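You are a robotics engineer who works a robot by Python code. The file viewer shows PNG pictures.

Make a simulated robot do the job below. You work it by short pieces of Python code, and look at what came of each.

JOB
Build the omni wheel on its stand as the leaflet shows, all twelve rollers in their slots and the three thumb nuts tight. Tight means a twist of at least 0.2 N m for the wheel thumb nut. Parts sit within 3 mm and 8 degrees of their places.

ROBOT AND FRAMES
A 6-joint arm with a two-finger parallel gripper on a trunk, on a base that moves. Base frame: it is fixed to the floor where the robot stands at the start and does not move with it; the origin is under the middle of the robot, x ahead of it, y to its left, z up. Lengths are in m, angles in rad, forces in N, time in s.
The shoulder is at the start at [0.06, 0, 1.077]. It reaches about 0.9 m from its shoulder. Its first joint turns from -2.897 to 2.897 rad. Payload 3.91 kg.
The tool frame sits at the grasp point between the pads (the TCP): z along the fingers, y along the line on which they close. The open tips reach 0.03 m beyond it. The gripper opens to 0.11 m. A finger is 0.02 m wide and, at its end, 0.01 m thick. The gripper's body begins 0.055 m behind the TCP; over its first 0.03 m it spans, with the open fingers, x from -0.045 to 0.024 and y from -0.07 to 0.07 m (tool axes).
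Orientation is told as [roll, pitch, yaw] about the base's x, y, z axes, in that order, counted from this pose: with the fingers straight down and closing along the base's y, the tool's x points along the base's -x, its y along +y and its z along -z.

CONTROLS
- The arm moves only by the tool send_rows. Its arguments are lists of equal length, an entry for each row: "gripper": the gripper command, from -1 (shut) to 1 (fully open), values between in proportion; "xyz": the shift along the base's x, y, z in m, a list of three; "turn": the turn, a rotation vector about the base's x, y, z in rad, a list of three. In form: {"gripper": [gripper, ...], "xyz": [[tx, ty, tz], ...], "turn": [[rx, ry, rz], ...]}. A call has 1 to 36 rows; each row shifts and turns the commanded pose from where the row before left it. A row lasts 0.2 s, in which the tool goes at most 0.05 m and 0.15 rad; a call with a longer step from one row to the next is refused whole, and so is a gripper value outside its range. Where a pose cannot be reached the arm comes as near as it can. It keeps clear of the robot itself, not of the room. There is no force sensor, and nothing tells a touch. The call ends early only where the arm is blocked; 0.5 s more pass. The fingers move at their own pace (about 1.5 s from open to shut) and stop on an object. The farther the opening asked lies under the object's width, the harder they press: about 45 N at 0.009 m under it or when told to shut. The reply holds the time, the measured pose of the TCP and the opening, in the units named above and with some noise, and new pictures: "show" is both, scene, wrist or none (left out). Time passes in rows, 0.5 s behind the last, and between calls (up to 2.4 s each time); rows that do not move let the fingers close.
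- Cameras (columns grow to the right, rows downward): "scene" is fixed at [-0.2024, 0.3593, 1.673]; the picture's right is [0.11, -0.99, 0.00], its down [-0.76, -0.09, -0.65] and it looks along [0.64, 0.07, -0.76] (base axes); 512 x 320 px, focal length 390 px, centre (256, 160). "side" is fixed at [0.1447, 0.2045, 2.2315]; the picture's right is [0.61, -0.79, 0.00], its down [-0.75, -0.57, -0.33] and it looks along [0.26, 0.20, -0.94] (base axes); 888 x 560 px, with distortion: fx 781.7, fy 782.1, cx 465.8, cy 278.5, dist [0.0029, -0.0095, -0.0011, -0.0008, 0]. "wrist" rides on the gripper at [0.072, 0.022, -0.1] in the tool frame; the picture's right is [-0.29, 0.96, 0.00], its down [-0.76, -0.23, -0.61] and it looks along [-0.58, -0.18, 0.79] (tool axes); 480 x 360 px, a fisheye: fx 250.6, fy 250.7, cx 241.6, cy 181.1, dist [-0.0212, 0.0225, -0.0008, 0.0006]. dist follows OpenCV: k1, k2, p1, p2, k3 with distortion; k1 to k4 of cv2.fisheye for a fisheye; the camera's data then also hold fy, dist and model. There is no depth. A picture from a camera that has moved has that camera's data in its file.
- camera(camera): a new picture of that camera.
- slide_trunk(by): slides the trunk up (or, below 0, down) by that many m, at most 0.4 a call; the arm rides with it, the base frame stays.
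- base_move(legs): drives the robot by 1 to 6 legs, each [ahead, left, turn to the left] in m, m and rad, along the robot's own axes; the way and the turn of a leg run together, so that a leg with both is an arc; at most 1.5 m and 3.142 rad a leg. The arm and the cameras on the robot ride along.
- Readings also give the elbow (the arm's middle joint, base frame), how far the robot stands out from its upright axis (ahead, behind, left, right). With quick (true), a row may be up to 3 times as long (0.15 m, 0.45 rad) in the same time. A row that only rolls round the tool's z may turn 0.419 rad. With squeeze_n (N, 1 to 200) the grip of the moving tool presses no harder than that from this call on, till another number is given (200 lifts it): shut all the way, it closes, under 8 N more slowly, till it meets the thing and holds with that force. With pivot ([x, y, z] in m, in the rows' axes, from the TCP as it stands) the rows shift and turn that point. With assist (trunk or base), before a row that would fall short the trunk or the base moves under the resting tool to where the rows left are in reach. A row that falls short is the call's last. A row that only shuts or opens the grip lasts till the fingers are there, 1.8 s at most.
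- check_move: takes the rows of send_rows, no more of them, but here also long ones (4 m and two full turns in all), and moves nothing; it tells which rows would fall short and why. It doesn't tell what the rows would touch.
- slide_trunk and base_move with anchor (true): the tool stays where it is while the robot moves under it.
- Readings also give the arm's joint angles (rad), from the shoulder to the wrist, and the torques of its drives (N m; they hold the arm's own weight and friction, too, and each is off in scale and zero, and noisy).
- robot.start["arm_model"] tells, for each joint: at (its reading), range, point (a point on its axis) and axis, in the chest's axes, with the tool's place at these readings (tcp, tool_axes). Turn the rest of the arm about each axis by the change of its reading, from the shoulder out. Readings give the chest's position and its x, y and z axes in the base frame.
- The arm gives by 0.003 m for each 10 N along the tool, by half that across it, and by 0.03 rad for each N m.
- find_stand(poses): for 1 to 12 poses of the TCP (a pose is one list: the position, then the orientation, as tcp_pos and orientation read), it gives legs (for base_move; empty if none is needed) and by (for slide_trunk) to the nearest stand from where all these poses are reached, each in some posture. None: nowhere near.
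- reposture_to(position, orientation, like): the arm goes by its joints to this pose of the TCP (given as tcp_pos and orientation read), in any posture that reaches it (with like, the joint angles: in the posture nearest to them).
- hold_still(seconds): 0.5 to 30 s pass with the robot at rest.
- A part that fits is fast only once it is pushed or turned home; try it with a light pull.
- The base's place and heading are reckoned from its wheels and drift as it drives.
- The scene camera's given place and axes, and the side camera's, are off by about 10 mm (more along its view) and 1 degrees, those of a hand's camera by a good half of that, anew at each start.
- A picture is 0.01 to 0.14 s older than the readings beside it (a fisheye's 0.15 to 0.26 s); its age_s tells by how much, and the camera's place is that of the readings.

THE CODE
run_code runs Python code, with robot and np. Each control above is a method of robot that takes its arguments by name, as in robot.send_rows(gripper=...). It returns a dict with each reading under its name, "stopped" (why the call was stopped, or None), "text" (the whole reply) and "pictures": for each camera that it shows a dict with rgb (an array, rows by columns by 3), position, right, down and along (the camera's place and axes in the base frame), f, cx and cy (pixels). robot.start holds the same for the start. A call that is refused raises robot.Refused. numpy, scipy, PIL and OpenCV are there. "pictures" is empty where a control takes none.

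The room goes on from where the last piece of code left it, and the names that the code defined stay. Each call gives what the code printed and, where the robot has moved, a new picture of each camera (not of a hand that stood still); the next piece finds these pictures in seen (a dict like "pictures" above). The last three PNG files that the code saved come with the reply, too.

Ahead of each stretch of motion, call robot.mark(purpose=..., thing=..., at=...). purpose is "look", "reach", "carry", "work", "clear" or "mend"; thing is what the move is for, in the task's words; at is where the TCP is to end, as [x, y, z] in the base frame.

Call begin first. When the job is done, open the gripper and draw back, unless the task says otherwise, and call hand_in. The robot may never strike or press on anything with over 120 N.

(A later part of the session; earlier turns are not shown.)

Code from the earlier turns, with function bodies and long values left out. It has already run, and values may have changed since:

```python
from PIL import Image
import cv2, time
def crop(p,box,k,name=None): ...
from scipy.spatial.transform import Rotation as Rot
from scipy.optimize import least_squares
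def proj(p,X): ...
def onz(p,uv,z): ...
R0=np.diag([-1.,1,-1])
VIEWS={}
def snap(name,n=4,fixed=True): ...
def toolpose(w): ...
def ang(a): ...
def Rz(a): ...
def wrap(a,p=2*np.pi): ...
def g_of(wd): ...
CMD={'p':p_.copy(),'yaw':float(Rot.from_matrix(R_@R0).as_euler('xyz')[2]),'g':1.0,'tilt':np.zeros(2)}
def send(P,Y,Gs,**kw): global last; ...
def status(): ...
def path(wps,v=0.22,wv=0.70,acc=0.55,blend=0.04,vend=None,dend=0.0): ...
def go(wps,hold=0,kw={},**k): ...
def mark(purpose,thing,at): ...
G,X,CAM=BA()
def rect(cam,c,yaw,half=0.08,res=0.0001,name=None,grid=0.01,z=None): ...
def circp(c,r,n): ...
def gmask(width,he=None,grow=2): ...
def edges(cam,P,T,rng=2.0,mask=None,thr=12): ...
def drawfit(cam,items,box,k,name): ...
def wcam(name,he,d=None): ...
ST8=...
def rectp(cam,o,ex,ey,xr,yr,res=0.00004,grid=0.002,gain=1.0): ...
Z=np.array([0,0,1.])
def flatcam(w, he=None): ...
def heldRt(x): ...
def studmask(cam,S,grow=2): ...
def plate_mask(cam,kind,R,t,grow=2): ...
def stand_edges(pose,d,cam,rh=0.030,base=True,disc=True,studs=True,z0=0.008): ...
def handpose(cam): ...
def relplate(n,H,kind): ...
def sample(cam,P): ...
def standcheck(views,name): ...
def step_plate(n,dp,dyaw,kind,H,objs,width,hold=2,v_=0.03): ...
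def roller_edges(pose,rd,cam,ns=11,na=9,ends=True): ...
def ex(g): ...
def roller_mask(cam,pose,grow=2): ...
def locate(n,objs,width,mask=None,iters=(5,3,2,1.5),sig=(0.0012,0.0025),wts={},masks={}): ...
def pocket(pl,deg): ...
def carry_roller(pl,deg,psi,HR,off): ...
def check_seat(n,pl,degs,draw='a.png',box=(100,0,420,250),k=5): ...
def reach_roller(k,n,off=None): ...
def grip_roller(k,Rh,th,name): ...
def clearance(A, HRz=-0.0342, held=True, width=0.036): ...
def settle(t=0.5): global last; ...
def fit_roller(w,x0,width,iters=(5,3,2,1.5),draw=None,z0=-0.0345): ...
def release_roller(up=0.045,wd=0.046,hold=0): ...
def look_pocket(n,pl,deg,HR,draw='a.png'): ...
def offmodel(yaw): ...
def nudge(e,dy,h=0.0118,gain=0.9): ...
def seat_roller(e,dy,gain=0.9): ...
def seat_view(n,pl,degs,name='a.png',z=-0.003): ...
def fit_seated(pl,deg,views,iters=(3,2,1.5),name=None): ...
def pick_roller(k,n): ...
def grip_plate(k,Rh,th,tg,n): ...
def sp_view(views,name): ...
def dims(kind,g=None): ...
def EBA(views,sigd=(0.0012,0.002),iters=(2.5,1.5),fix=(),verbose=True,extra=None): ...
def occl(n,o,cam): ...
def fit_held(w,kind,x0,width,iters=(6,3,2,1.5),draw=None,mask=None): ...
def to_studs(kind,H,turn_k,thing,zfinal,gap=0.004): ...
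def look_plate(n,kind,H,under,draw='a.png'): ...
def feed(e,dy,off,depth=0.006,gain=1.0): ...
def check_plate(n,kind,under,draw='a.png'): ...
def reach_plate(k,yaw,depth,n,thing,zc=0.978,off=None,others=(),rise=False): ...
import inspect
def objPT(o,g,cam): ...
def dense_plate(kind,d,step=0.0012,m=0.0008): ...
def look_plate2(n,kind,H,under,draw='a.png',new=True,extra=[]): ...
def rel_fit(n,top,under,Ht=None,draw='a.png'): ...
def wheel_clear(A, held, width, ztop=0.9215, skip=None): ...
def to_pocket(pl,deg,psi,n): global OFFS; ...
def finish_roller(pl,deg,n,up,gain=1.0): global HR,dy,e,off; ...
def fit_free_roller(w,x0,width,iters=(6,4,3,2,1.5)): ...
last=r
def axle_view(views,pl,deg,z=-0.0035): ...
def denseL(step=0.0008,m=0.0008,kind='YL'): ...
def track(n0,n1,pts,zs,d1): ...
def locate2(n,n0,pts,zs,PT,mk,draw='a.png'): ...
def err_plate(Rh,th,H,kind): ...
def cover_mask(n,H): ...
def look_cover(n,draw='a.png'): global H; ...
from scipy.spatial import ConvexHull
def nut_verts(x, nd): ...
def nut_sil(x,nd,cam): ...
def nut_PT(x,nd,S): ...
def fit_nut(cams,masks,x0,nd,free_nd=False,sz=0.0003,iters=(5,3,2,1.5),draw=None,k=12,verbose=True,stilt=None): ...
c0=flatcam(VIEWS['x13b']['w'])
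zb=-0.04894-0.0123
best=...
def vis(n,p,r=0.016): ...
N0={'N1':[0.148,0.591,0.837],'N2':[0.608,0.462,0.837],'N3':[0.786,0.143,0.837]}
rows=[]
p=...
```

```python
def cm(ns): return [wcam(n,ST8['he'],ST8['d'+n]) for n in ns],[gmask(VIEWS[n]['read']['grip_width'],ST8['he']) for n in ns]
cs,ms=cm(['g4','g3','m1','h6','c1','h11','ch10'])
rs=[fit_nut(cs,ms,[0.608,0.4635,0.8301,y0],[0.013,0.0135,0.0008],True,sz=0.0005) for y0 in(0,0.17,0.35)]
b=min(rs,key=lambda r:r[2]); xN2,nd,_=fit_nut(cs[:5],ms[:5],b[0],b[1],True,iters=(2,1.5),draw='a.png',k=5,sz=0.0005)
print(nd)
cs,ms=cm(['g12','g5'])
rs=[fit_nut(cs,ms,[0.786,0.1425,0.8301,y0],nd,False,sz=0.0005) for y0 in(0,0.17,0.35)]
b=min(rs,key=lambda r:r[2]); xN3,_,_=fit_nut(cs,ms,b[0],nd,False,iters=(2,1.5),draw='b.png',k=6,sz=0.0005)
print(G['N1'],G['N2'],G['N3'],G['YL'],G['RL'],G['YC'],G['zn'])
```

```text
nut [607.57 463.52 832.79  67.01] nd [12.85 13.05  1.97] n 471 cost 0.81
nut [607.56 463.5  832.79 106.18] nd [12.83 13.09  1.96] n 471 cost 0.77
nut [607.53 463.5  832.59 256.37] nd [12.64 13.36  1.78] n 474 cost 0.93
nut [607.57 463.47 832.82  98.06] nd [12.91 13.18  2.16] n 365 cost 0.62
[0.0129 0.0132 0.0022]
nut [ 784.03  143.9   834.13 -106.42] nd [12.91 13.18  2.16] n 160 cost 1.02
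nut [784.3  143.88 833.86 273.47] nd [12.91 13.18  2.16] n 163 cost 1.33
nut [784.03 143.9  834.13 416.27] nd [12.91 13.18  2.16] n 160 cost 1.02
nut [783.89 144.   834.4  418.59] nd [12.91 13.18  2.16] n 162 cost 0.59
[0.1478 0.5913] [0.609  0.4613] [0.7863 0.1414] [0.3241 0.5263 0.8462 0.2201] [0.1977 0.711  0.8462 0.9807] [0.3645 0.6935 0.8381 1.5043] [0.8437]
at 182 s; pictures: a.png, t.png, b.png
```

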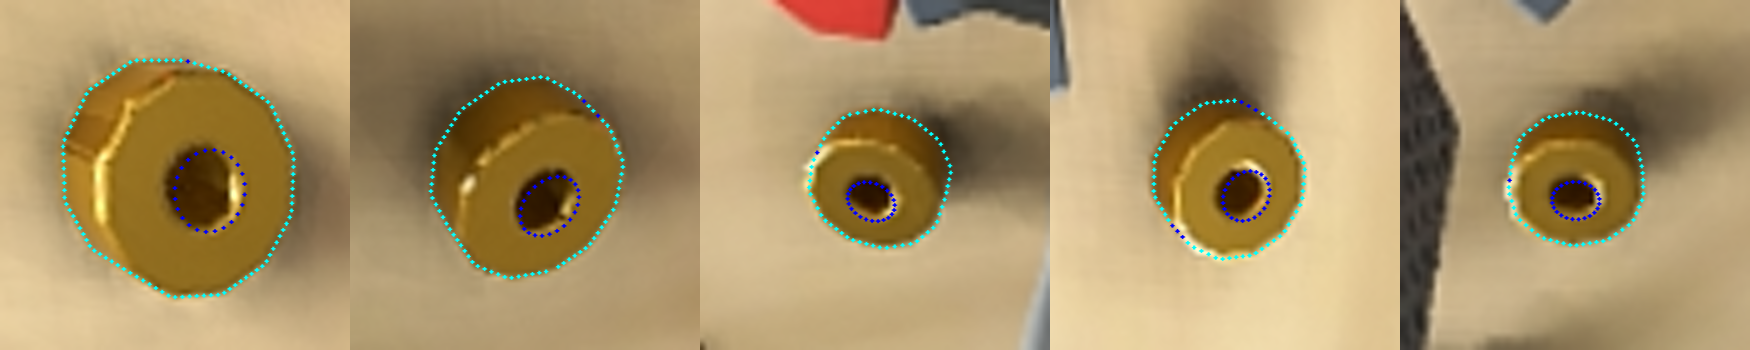

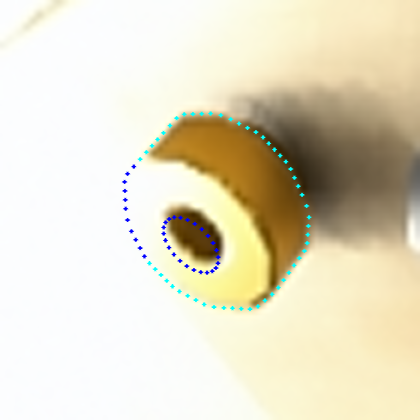

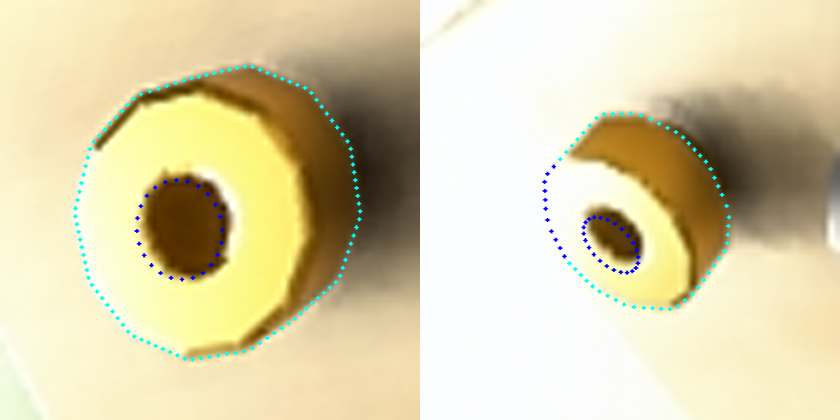

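```python
_fit=inspect.getsource(fit_nut).replace("np.array([0.003,0.003,0.0003])","np.array([0.003,0.003,0.00003])"); exec(_fit)
cs,ms=cm(['g4','g3','m1','h6','c1','h11','ch10'])
xN2,nd,_=fit_nut(cs,ms,[0.6076,0.4635,0.834,0.1],[0.013,0.011,0.0008],True,sz=0.005,iters=(2,1.5,1.5),draw='b.png',k=4)
ims=[]
for n in VIEWS:
    if 'd'+n not in ST8: continue
    cam=wcam(n,ST8['he'],ST8['d'+n])
    for k,x in(('N2',xN2),('N3',xN3)):
        d=x[:3]-cam['position']; el=np.degrees(np.arctan2(-d[2],np.hypot(*d[:2])))
        if el<42 and vis(n,x[:3]+[0,0,0.005],0.013)>12:
            ex=np.cross(d,Z); ex/=np.linalg.norm(ex)
            im=rectp(cam,np.r_[x[:2],0.830],ex,Z,(-0.025,0.025),(-0.015,0.035),res=0.00016,grid=0.005); cv2.putText(im,'%s %s %d %.2f'%(n,k,el,np.linalg.norm(d)),(2,14),0,0.5,(255,0,0)); ims.append((np.linalg.norm(d),im))
ims.sort(key=lambda a:a[0]); ims=[i[1] for i in ims[:10]]; ims+=[ims[0]*0]*(10-len(ims)); Image.fromarray(np.vstack([np.hstack(ims[:5]),np.hstack(ims[5:])])).save('a.png')
```

```text
nut [607.56 463.47 834.12 100.49] nd [12.88 10.54  0.8 ] n 462 cost 0.66
at 182 s; pictures: t.png, b.png, a.png
```

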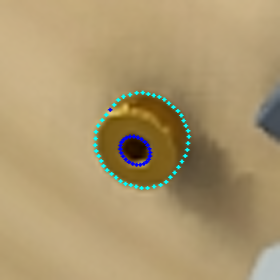

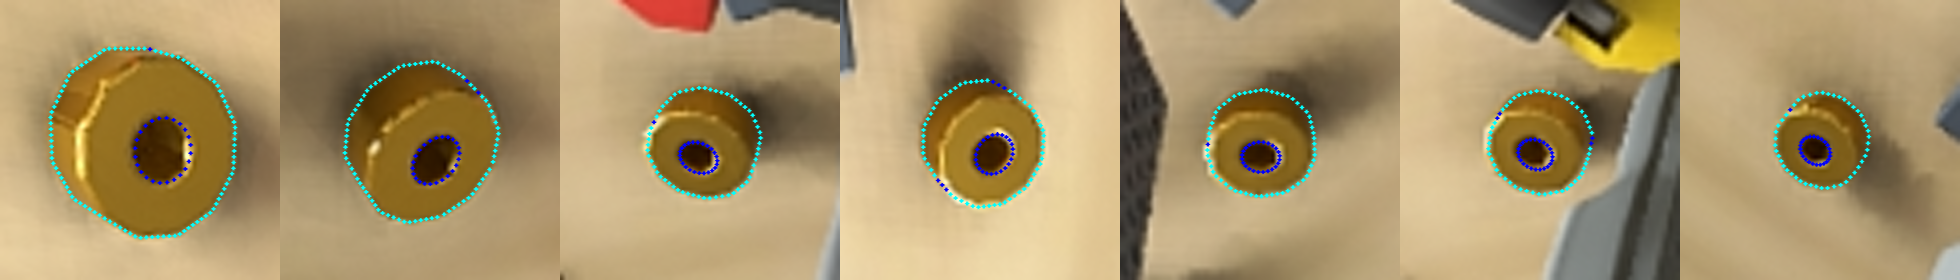

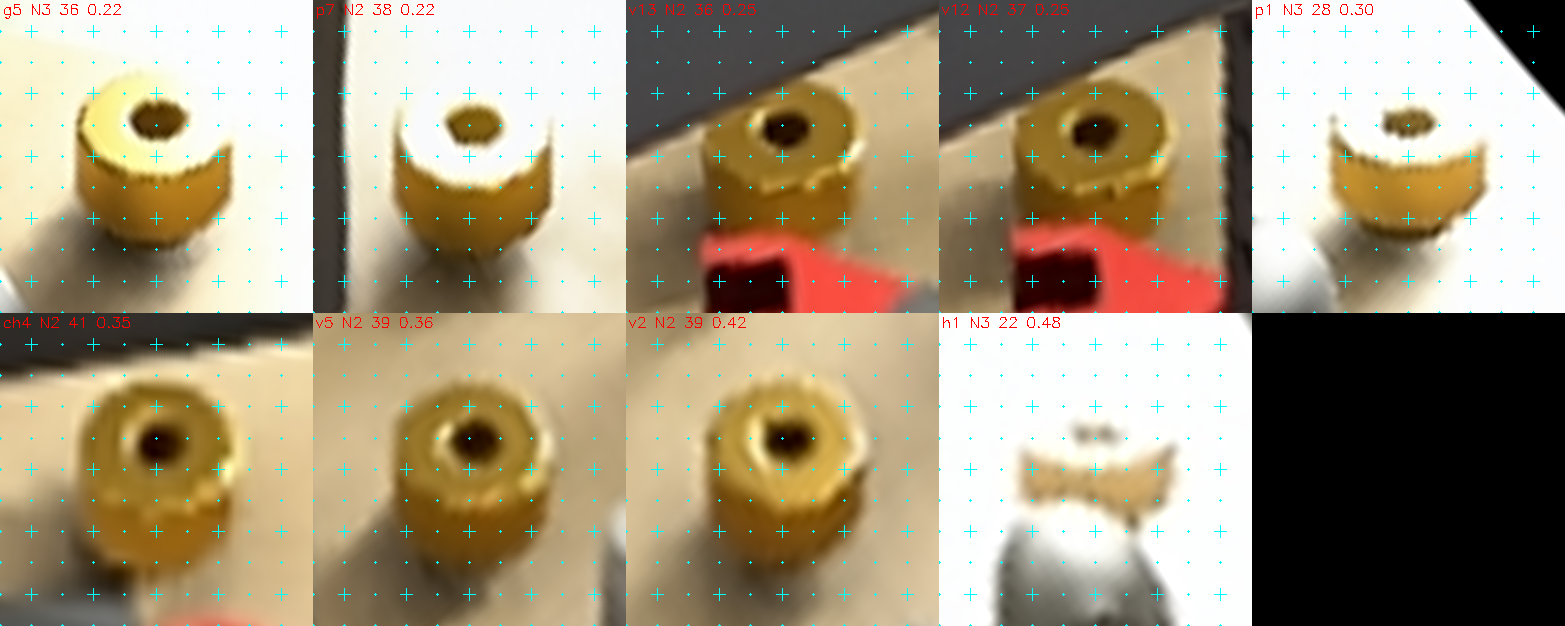

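```python
print(robot.start['arm_model'])
rowsA=[];rowsb=[];rA=[];rb=[]
for n in VIEWS:
    if 'd'+n not in ST8 or n[0] not in 'hckm' : continue
    cam=wcam(n,ST8['he'],ST8['d'+n]); Rh,th=handpose(cam); pw,Rw=toolpose(VIEWS[n]['w']); Rr=Rw@R0.T; yaw=np.arctan2(Rr[1,0],Rr[0,0])
    rd=VIEWS[n]['read']; pr=np.array(rd['tcp_pos']); o=rd['orientation']; Rr2=Rot.from_euler('xyz',o).as_matrix()
    pv=th+Rh@[0,0,-0.03]; pm=0.5*(pw+Rr@[0,0,-0.03]+pr+Rr2@[0,0,-0.03]); c,s=np.cos(yaw),np.sin(yaw)
    rowsA+=[[1,0,c,-s],[0,1,s,c]]; rowsb+=list((pv-pm)[:2]*1e3); rb+=list((Rh[:2,2]-0.5*(Rr[:2,2]+Rr2[:2,2]))*1e3)
A_=np.array(rowsA); 
for nm,b_ in(('pos',rowsb),('tilt',rb)):
    x,res_,_,_=np.linalg.lstsq(A_,np.array(b_),rcond=None); sg=np.sqrt(res_[0]/(len(b_)-4)); print(nm,x.round(2),'sd',sg.round(2),(sg*np.sqrt(np.diag(np.linalg.inv(A_.T@A_)))).round(2),len(b_)//2)
for dy in(0.419,0.41):
    try: print(robot.check_move(gripper=[CMD['g']],xyz=[[0,0,0]],turn=[[0,0,2.33]])['text'])
    except Exception as ex: print(ex)
print(last['joints allow a turn about the tool\'s z of'],last['joint angles'])
```

```text
{'at': [0.04014, 0.32865, 0.0, 1.49871, -0.00017, 1.31406, -0.04014], 'range': [[-2.86234, 2.86234], [-1.46608, 2.05949], [0.0, 0.0], [0.03491, 2.6529], [-2.86234, 2.86234], [-2.00713, 2.00713], [-3.00197, 3.00197]], 'point': [[0.0595, -0.0004, -0.1654], [0.0594, -0.0005, 0.0002], [0.0946, -0.0019, 0.1036], [0.1483, -0.0042, 0.3544], [0.2446, -0.008, 0.2982], [0.4655, -0.0169, 0.2403], [0.4655, -0.0168, 0.1703]], 'axis': [[0.0005, 0.0004, -1.0], [0.0401, 0.9992, 0.0005], [0.0, 0.0, 0.0], [0.0401, 0.9992, 0.0005], [0.9666, -0.0387, -0.2533], [0.0401, 0.9992, 0.0004], [0.0006, 0.0003, -1.0]], 'slides': [False, False, False, False, False, False, False], 'tcp': [0.4656, -0.0168, 0.0353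], 'tool_axes': [[-1.0, -0.0001, -0.0006], [-0.0001, 1.0, 0.0003], [0.0006, 0.0003, -1.0]]}
pos [ 0.97  0.8  -1.33 -0.14] sd 0.88 [0.19 0.19 0.19 0.19] 46
tilt [-0.8   0.3   0.13 -0.68] sd 0.97 [0.21 0.21 0.21 0.21] 46
every row is in reach
every row is in reach
[3.491, -2.443] [0.035, 0.468, 0.0, 1.778, 0.002, 0.897, -0.524]
at 182 s; pictures: scene, wrist, side
```

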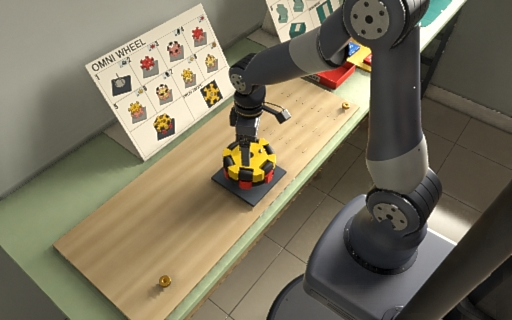

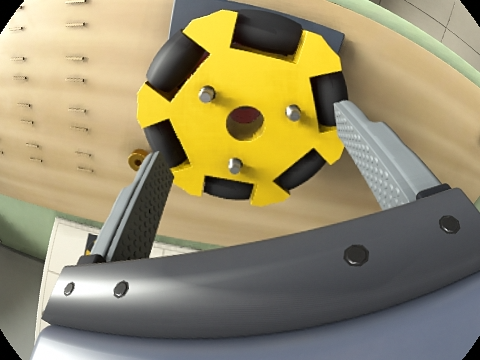

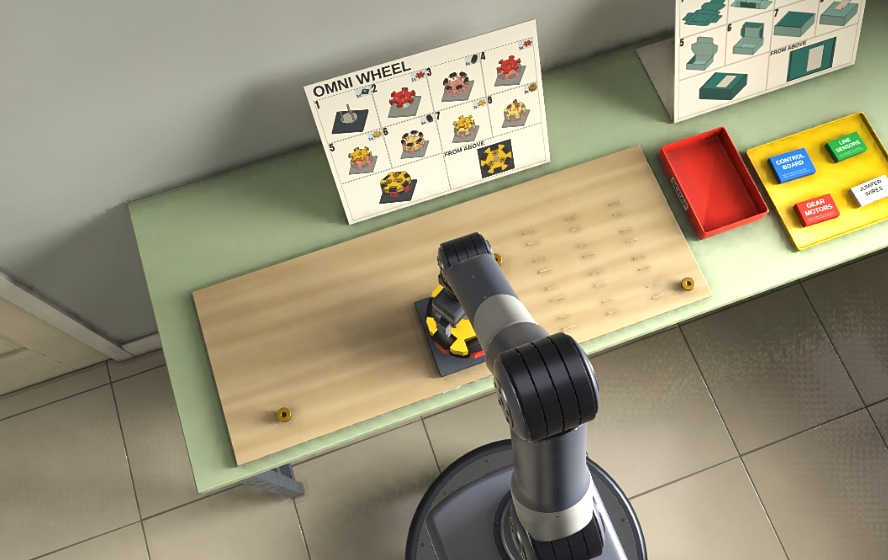

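```python
AX=np.array([0.0013,0.0001,0]); ND=np.array([0.0129,0.0105,0.0008]); COL=0.0041
SH=np.array([0.2574,0.1157])
def stud(k): return ST8['SP'][:3]+0.03*ang(ST8['SP'][3]+k*2*np.pi/3)
def yaw_at(p,q7): return np.arctan2(p[1]-SH[1],p[0]-SH[0])+0.004-q7
NUTS_ON=[]
def body_clear(A,held=False,skip=None):
    # least distance of body, fingers and a held nut to the wheel (with studs and nuts), along the commanded path
    Q=np.vstack([np.r_[CMD['p'],CMD['yaw'],CMD['g']],A]); Q=np.vstack([a+(b-a)*np.linspace(0,1,6)[:,None] for a,b in zip(Q[:-1],Q[1:])]); best=1; arg=None
    body=[[x,y,0.055] for x in np.linspace(-0.024,0.045,5) for y in np.linspace(-0.07,0.07,9)]
    for qq in Q:
        if skip is not None and np.linalg.norm(qq[:2]-skip[:2])<0.002: continue
        w=(qq[4]+1)*0.055; w=max(w,0.025) if held else w
        pts=body+[[sx*0.011,sy*(w/2+t),z] for sx in(-1,0,1) for sy in(-1,1) for z,tt in((-0.03,0.01),(-0.015,0.014),(0,0.016),(0.03,0.018)) for t in(0,tt)]
        if held: pts=pts+[[r*np.cos(a),r*np.sin(a),z] for a in np.linspace(0,6.28,12) for r,z in((0.013,-0.031),(0.009,-0.035))]
        P=np.array(pts)@Rz(qq[3]).T+qq[:3]
        obs=[(ST8['SP'][:2],0.072,0.9225),(ST8['SP'][:2],0.107,0.8405)]+[(stud(k)[:2],0.013,0.9375) if k in NUTS_ON else (stud(k)[:2],0.004,0.930) for k in range(3)]
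        for c,r,z in obs:
            d=np.hypot(np.maximum(np.linalg.norm(P[:,:2]-c,axis=1)-r,0),np.maximum(P[:,2]-z,0)).min()
            if d<best: best=d; arg=qq
    return round(best,4),arg
yaw=xN2[3]+np.pi/12+6*np.pi/6; print(yaw,yaw_at(xN2,-2.9))
pre=np.r_[xN2[:2],0.8447+0.03+0.008]; p0=CMD['p'].copy(); y0=CMD['yaw']
wps=[(np.r_[p0[:2]+(pre[:2]-p0[:2])*0.9,0.972],y0+(yaw-y0)*0.68,g_of(0.05)),(np.r_[pre[:2],0.915],yaw,g_of(0.04)),(pre,yaw,g_of(0.04))]
A=path(wps,blend=0.03,vend=0.05,dend=0.008,wv=0.73); print(A.round(3)); bc=body_clear(A); print(bc); assert bc[0]>0.008
mark('reach','wheel thumb nut',np.r_[pre[:2],0.8645]); go(wps,blend=0.03,vend=0.05,dend=0.008,wv=0.73,hold=2)
def look_nut(n,zb,yawc,draw='a.png',xy=(0.0013,0)):
    v=snap(n,fixed=False); c=flatcam(v['w']); mk=gmask(last['grip_width'],ST8['he'],1)
    zt=0.5*(last['tcp_pos'][2]+toolpose(v['w'])[0][2])+0.0004
    return fit_nut([c],[mk],[xy[0],xy[1],zb-zt,wrap(yawc-CMD['yaw'],np.pi/6)],ND,sz=0.0006,iters=(8,6,4,3,2,1.5),draw=draw,k=10)[0],zb-zt
hn,z0=look_nut('n1',xN2[2],xN2[3]); print(z0)
```

```text
3.5038834366183726 3.685975535122006
[[ 0.474  0.435  0.976  1.548  0.717]
 [ 0.484  0.437  0.975  1.663  0.646]
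 [ 0.497  0.44   0.975  1.804  0.56 ]
 [ 0.51   0.442  0.975  1.945  0.473]
 [ 0.523  0.445  0.974  2.086  0.386]
 [ 0.536  0.448  0.974  2.227  0.3  ]
 [ 0.549  0.451  0.973  2.368  0.213]
 [ 0.561  0.454  0.973  2.509  0.126]
 [ 0.574  0.456  0.973  2.65   0.04 ]
 [ 0.587  0.459  0.972  2.791 -0.046]
 [ 0.595  0.461  0.966  2.932 -0.11 ]
 [ 0.598  0.461  0.953  3.073 -0.151]
 [ 0.601  0.462  0.941  3.214 -0.191]
 [ 0.604  0.463  0.928  3.356 -0.231]
 [ 0.607  0.463  0.913  3.487 -0.268]
 [ 0.608  0.463  0.892  3.504 -0.273]
 [ 0.608  0.463  0.883  3.504 -0.273]]
(np.float64(0.0145), array([0.5229, 0.4452, 0.9741, 2.0859, 0.3864]))
t 185.7 cmd [0.6076 0.4635 0.8827] 3.5039 | cam-cmd mm [-0.14  2.14  0.28] rot mrad [2.  3.8 4.6] | read-cmd [-0.7  1.4 -0.3] grip 0.0405
   q [0.234, 0.878, 0.0, 1.41, 0.005, 0.853, -2.728] tau [0.12, -16.45, 0.33, -6.12, -0.18, -0.09, 0.08] chest z 1.0769
nut [  3.     1.62 -48.62 272.28] nd [12.9 10.5  0.8] n 103 cost 0.51
-0.048966248800592194
at 186 s; pictures: scene, wrist, side, t.png, a.png
```

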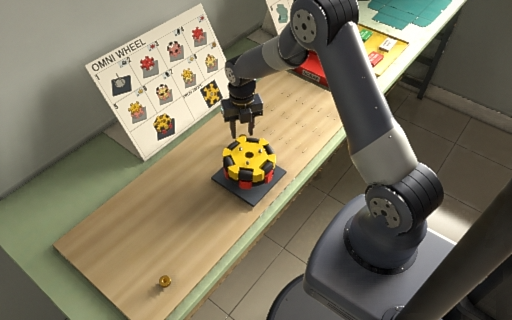

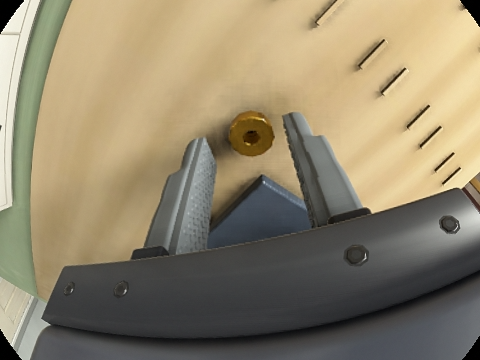

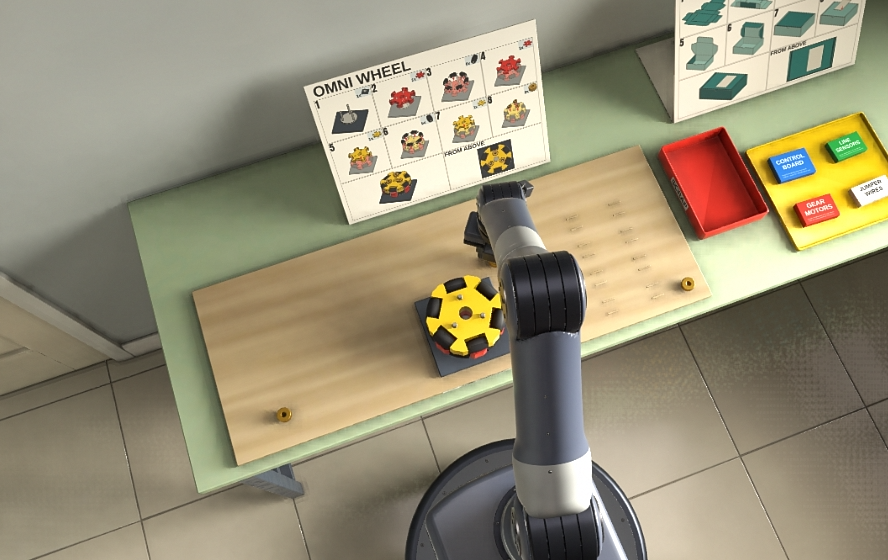

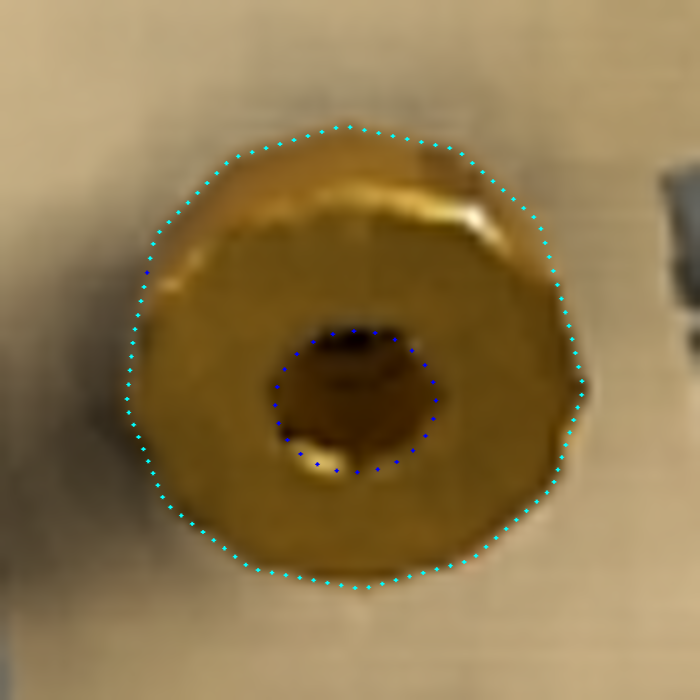

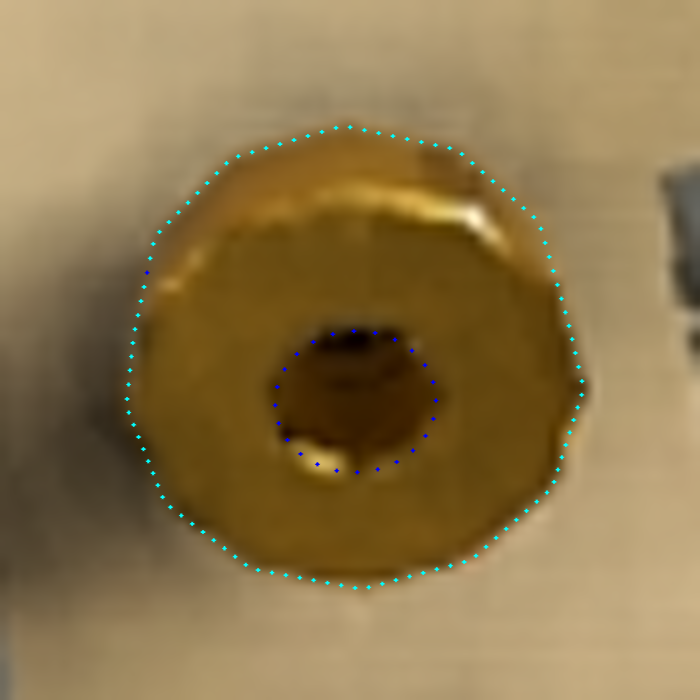

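```python
y=CMD['yaw']+0.006; tg=CMD['p']+Rz(y)@np.array([0.0012,0.0012,-0.0190])
go([(tg,y,g_of(0.034))],v=0.06,hold=2)
hn,z0=look_nut('n2',xN2[2],xN2[3]); print(z0)
```

```text
t 186.6 cmd [0.6069 0.4619 0.8637] 3.5099 | cam-cmd mm [ 0.59  1.12 -1.45] rot mrad [ 0.9  3.4 -1.9] | read-cmd [ 1.3 -0.2  0.1] grip 0.0344
   q [0.239, 0.915, 0.0, 1.419, 0.005, 0.81, -2.731] tau [-0.17, -17.59, 0.23, -5.17, -0.19, -0.11, 0.13] chest z 1.0769
nut [  1.95  -1.46 -28.64 262.13] nd [12.9 10.5  0.8] n 110 cost 0.50
-0.029303251030483257
at 187 s; pictures: scene, wrist, side, t.png, a.png
```

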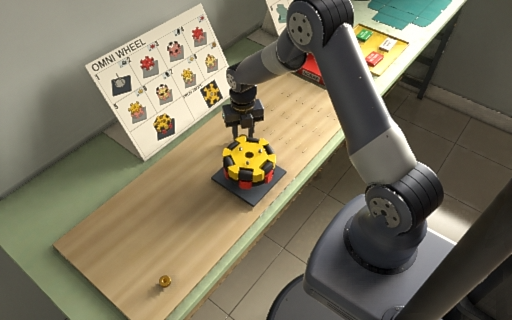

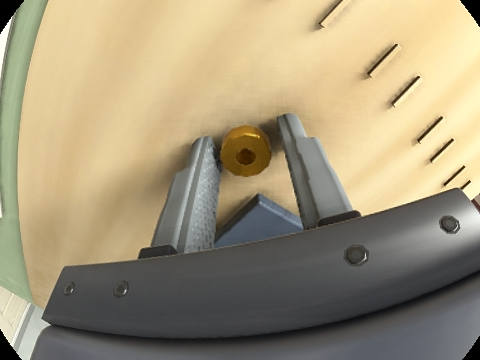

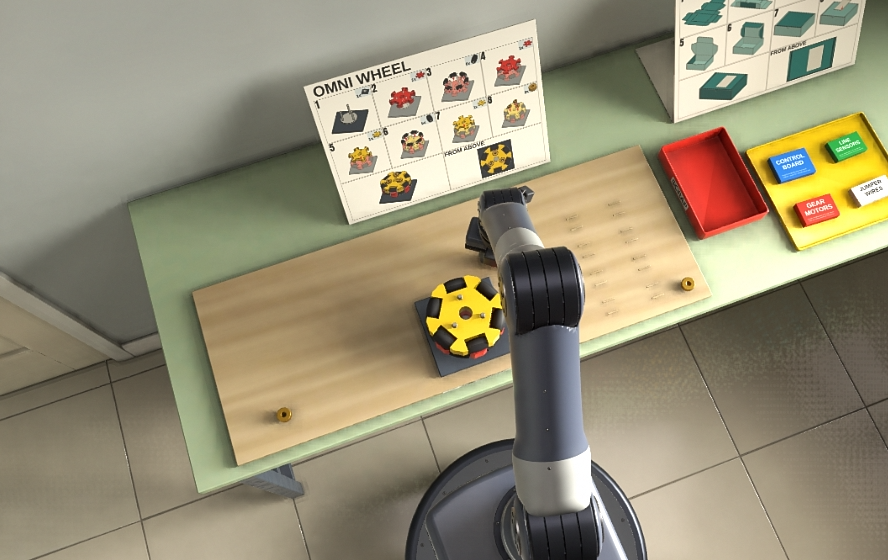

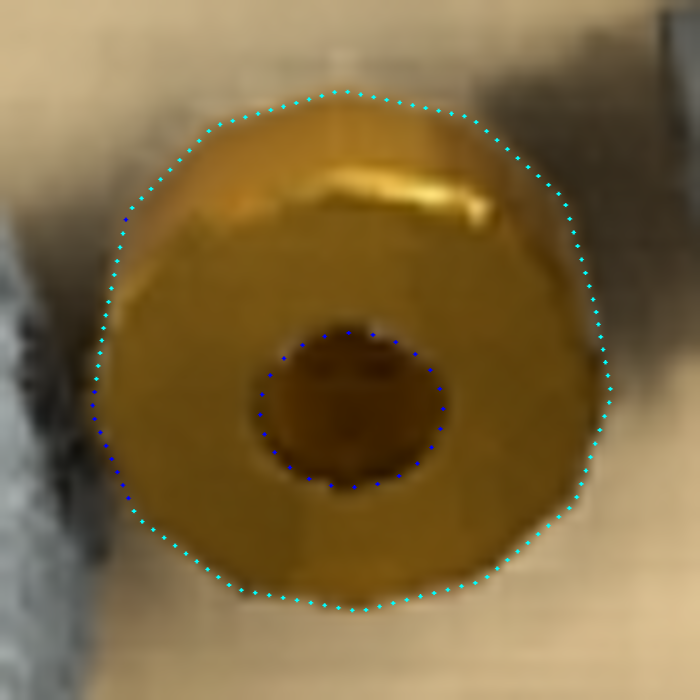

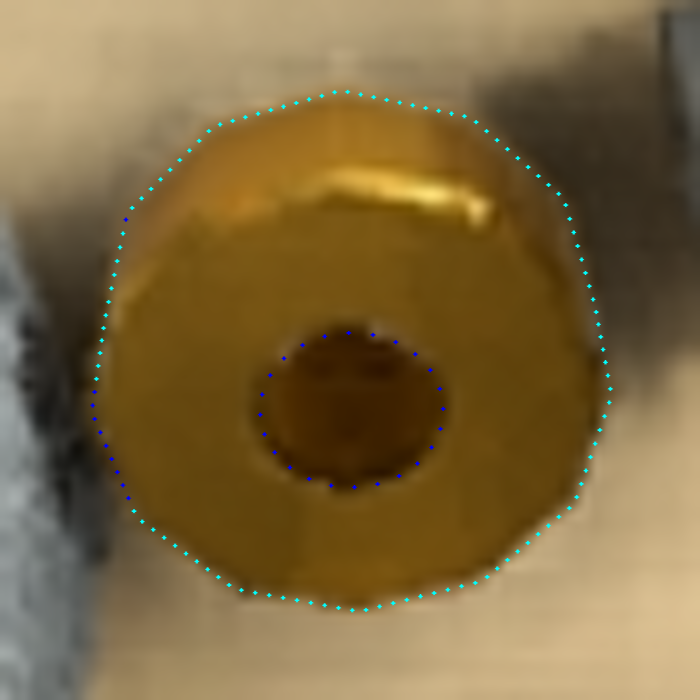

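```python
GN=g_of(0.020); y=CMD['yaw']; tg=CMD['p']+Rz(y)@np.array([0.0005,-0.0006,0.0008])
send([tg,tg,tg],[y]*3,[g_of(0.030),g_of(0.030),GN]); status(); assert 0.022<last['grip_width']<0.027
def held_nut(n,h0,draw='a.png',sz=0.0004):
    v=snap(n,fixed=False); c=flatcam(v['w']); mk=gmask(last['grip_width'],ST8['he'],1)
    return fit_nut([c],[mk],h0,ND,sz=sz,iters=(4,3,2,1.5),draw=draw,k=8)[0]
HN=held_nut('n3',[0.0014,0,-0.0295,0.262],draw=None)
def carry_nut(k,HN,off=np.zeros(3),gap=0.004):
    s=stud(k); yaw=yaw_at(s,-2.88); hov=s+[0,0,gap+COL]-Rz(yaw)@(HN[:3]-AX)-off; p0=CMD['p'].copy(); y0=CMD['yaw']; g=CMD['g']
    zc=max(hov[2]+0.014,0.9375+0.035+0.012 if NUTS_ON else 0); a=p0[:2]; b=hov[:2]; D=np.linalg.norm(b-a); dw=np.linalg.norm(a-ST8['SP'][:2]); f=max(0.0,(dw-0.115)/D)
    wps=[(np.r_[a,p0[2]+0.05],y0,g),(np.r_[a+(b-a)*f,zc],y0+(yaw-y0)*max(f,0.3),g),(np.r_[b,zc],yaw,g),(hov,yaw,g)]
    A=path(wps,blend=0.02,vend=0.04,dend=0.006,v=0.2); bc=body_clear(A,True,hov); print(bc); assert bc[0]>0.005
    mark('carry','wheel thumb nut',hov-[0,0,gap+0.002]); go(wps,blend=0.02,vend=0.04,dend=0.006,v=0.2,hold=3)
carry_nut(0,HN)
v=snap('n4',fixed=False); crop(v['w'],(60,0,460,260),4,'a.png')
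```

```text
t 187.8 cmd [0.6062 0.4623 0.8645] 3.5099 | cam-cmd mm [ 0.85  1.25 -0.77] rot mrad [-2.2  5.6 -2.2] | read-cmd [ 0.4 -0.2  0.4] grip 0.0248
   q [0.236, 0.911, 0.0, 1.419, 0.003, 0.815, -2.728] tau [0.58, -17.19, 0.05, -5.63, -0.19, -0.01, 0.04] chest z 1.0769
nut [  1.85   0.04 -30.05 263.03] nd [12.9 10.5  0.8] n 69 cost 0.44
(np.float64(0.0119), array([ 0.4908,  0.4576,  0.9768,  3.8541, -0.6364]))
t 190.0 cmd [0.4875 0.4575 0.9681] 3.8627 | cam-cmd mm [0.27 1.68 1.65] rot mrad [-1.9 -3.5 -4.2] | read-cmd [-0.1  0.5  1.3] grip 0.0248
   q [0.037, 0.55, 0.0, 1.676, -0.003, 0.916, -2.876] tau [-0.17, -12.78, 0.43, -6.51, -0.17, -0.06, 0.1] chest z 1.0769
at 190 s; pictures: scene, wrist, side, a.png
```

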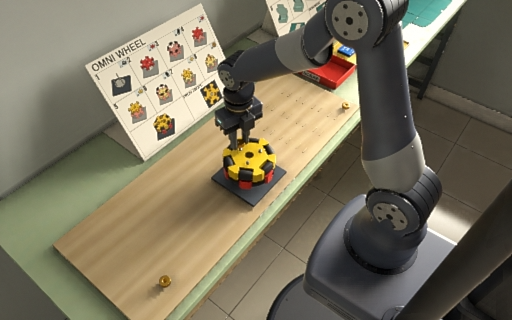

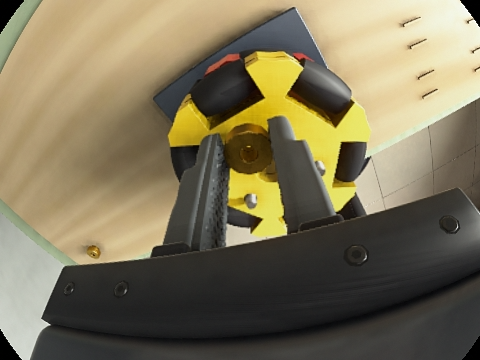

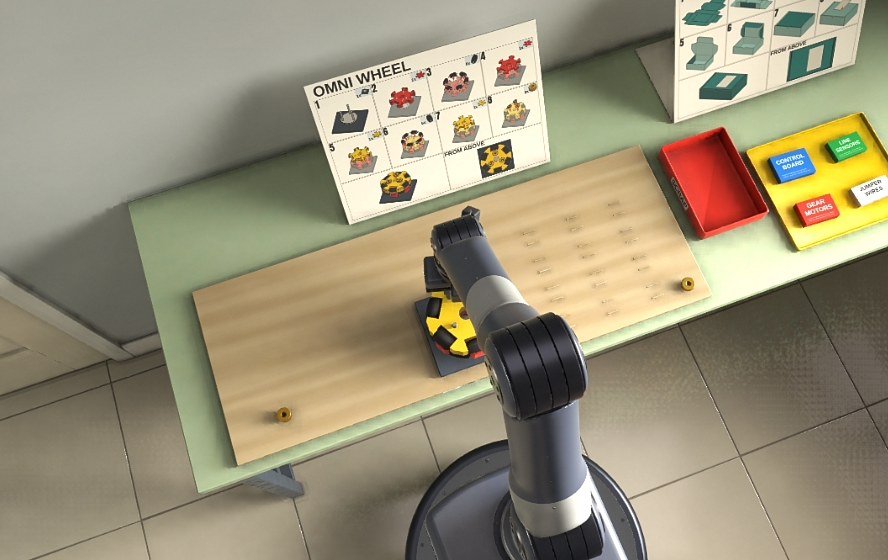

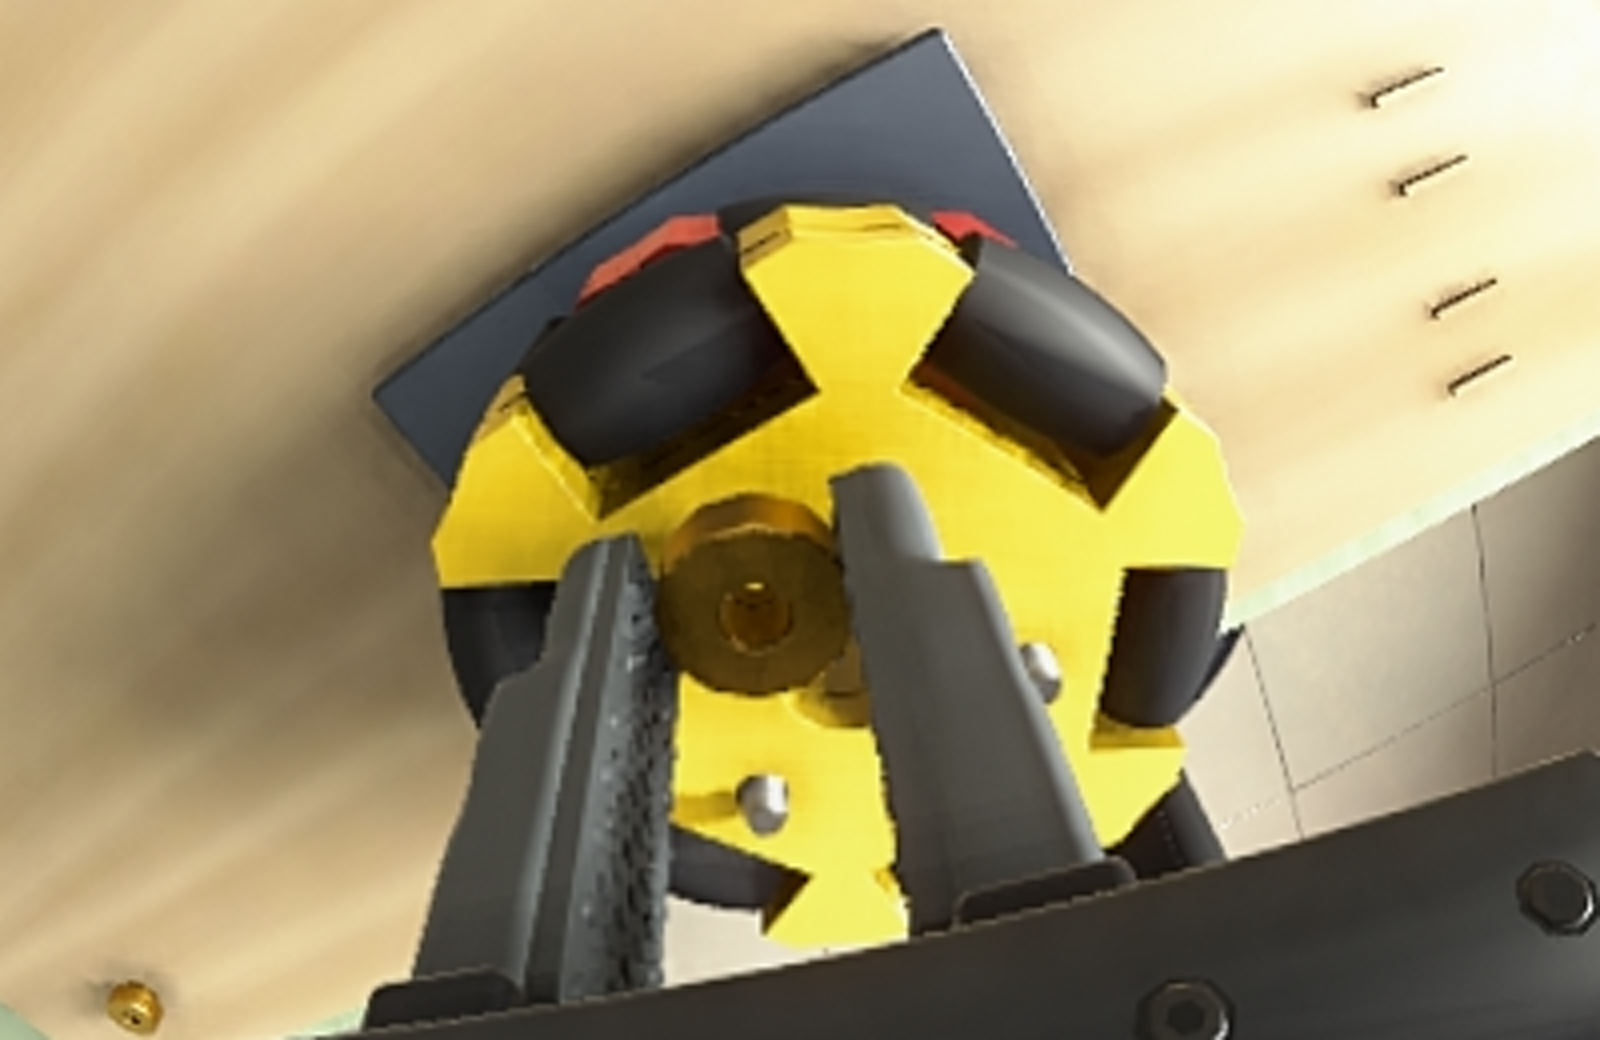

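```python
def nutmask(cam,x,grow=2):
    m=np.zeros(cam['rgb'].shape[:2],np.uint8); cv2.fillConvexPoly(m,cv2.convexHull(np.round(proj(cam,nut_verts(x,ND))).astype(np.int32)),1)
    return cv2.dilate(m,np.ones((2*grow+1,2*grow+1),np.uint8))
NPOS={}
def loc_wheel(n,HN=None,draw='a.png',k=None,extra=None):
    v=VIEWS[n]; wd=v['read']['grip_width']; cam=wcam(n,ST8['he']); mk=studmask(cam,ST8['ST']+[0,0,0.055,0],0)*0
    for j in range(3):
        s=stud(j); P=np.vstack([circp(s+[0,0,z],0.005,12)[0] for z in(0,-0.008)]); m=np.zeros_like(mk); cv2.fillConvexPoly(m,cv2.convexHull(np.round(proj(cam,P)).astype(np.int32)),1); mk|=cv2.dilate(m,np.ones((7,7),np.uint8))
        if j in NPOS: mk|=nutmask(cam,NPOS[j],4)
    if HN is not None: mk|=nutmask(flatcam(v['w']),HN,2)
    Rh,th=locate(n,['YCs'],wd,mk,iters=(6,4,3,2,1.5))
    if draw:
        cam=wcam(n,ST8['he'],ST8['d'+n]); P,T=objPT('YCs',ST8,cam); it=[(proj(cam,P),edges(cam,P,T,1.5,mk|gmask(wd))[2]),(proj(cam,objPT('SP',ST8,cam)[0]),[False]*60)]
        if HN is not None:
            c=flatcam(v['w']); it.append((proj(c,nut_PT(HN,ND,nut_sil(HN,ND,c))[0]),[True]*999))
        drawfit(cam,it,(100,0,420,260),4,draw)
    return Rh,th
HN2=fit_nut([flatcam(VIEWS['n4']['w'])],[gmask(0.0248,ST8['he'],1)],HN,ND,sz=0.0002,iters=(3,2,1.5))[0]
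Rh,th=loc_wheel('n4',HN2)
e=th+Rh@(HN2[:3]-[0,0,COL])-stud(0); print('collar bottom minus stud tip',(e*1e3).round(2),'tilt',(Rh[:2,2]*1e3).round(1),'axis-cmd',((th+Rh@(AX-[0,0,0.03])+[0,0,0.03]-CMD['p'])*1e3).round(2))
```

```text
nut [  1.82  -0.04 -30.06 261.57] nd [12.9 10.5  0.8] n 70 cost 0.32
locate n4 [ 1.27  0.88 -0.18 -1.68 -0.88  1.05] n [102] mad 0.19 hand-cmd [1.65 2.36 1.47]
collar bottom minus stud tip [0.86 1.39 5.46] tilt [-4.4  3.6] axis-cmd [0.87 1.32 1.47]
at 190 s; pictures: a.png
```

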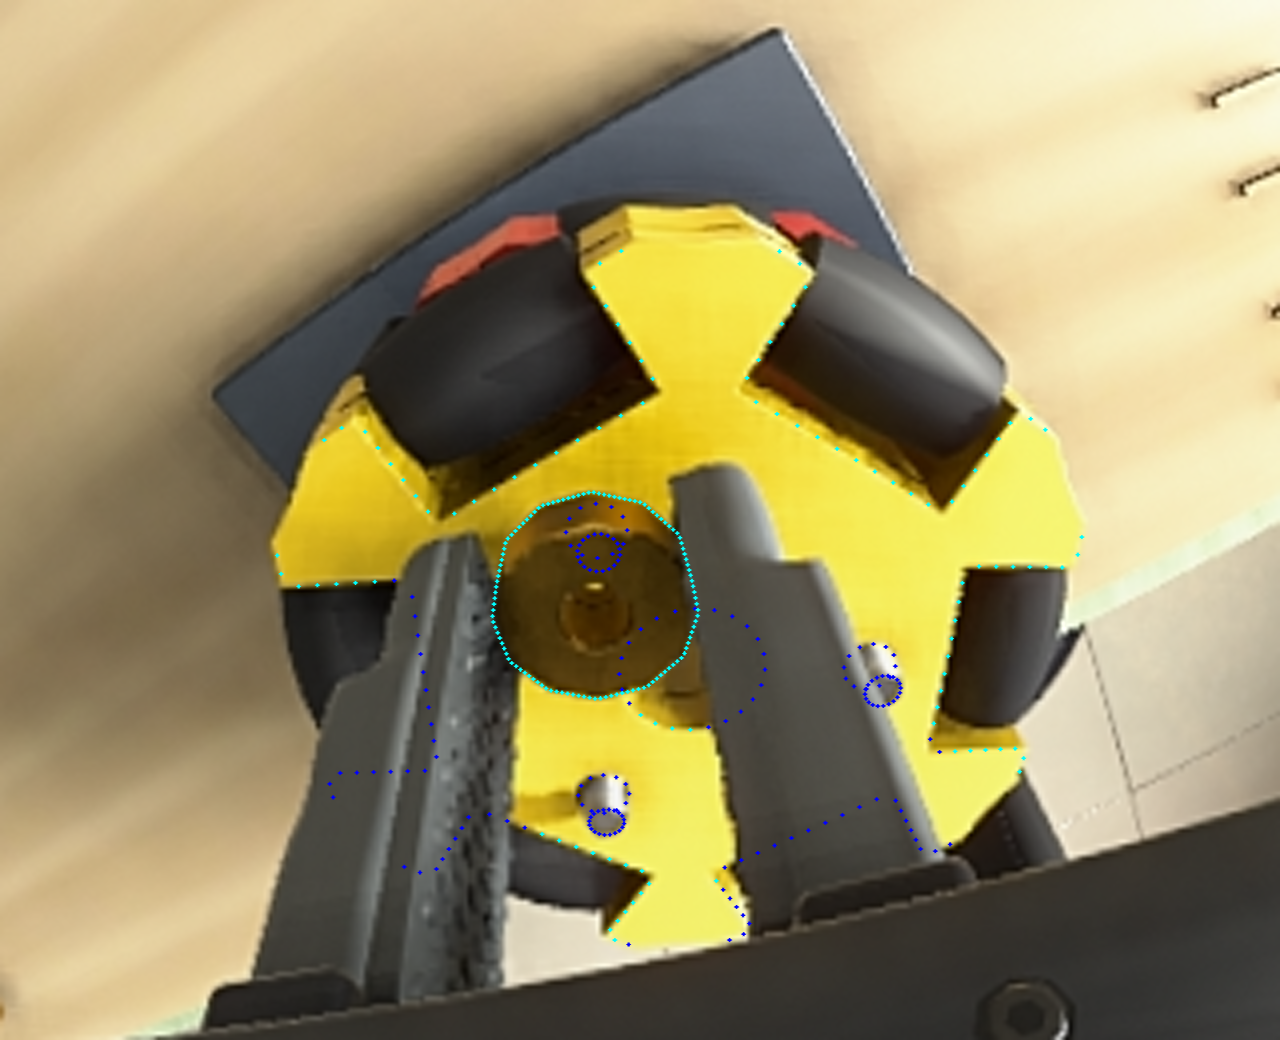

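```python
def nut_state(n,k,HN,draw='a.png'):
    v=snap(n,fixed=False); HN2=fit_nut([flatcam(v['w'])],[gmask(last['grip_width'],ST8['he'],1)],HN,ND,sz=0.0003,iters=(3,2,1.5))[0]
    Rh,th=loc_wheel(n,HN2,draw); e=th+Rh@(HN2[:3]-[0,0,COL])-stud(k); ax=th+Rh@(AX-[0,0,0.03])+[0,0,0.03]
    print('collar bottom minus stud tip',(e*1e3).round(2),'tilt',(Rh[:2,2]*1e3).round(1),'axis-cmd',((ax-CMD['p'])*1e3).round(2),'axis-stud',((ax-stud(k))[:2]*1e3).round(2),'hand z %.4f'%th[2]); return HN2,e
p=CMD['p']-0.75*np.r_[e[:2],0]; y=CMD['yaw']; h=e[2]; t0=np.array(last['joint torques'])
P=[p+[0,0,t-h] for t in(0.003,0.001,-0.001,-0.003,-0.003,-0.003)]
send(P,[y]*6,[GN]*6); status(); print('dtau',(np.array(last['joint torques'])-t0).round(2))
HN2,e=nut_state('n5',0,HN2)
```

```text
t 191.3 cmd [0.4869 0.4565 0.9596] 3.8627 | cam-cmd mm [-0.89  1.57  3.07] rot mrad [ 0.1 -3.2 -3.3] | read-cmd [-0.7 -0.3  2.7] grip 0.0248
   q [0.037, 0.56, 0.0, 1.688, -0.003, 0.892, -2.876] tau [0.07, -10.99, 0.07, -4.37, -0.35, -0.01, 0.1] chest z 1.077
dtau [ 0.24  1.79 -0.36  2.14 -0.18  0.05  0.  ]
nut [  1.73   0.02 -30.09 252.25] nd [12.9 10.5  0.8] n 72 cost 0.28
locate n5 [ 2.05  0.46 -0.51 -1.94 -0.93 -0.36] n [102] mad 0.25 hand-cmd [1.23 1.88 2.56]
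collar bottom minus stud tip [-0.11 -0.05 -1.94] tilt [-4.1  1.8] axis-cmd [0.44 0.9  2.56] axis-stud [0.25 0.18] hand z 0.9622
at 191 s; pictures: scene, wrist, side, a.png
```

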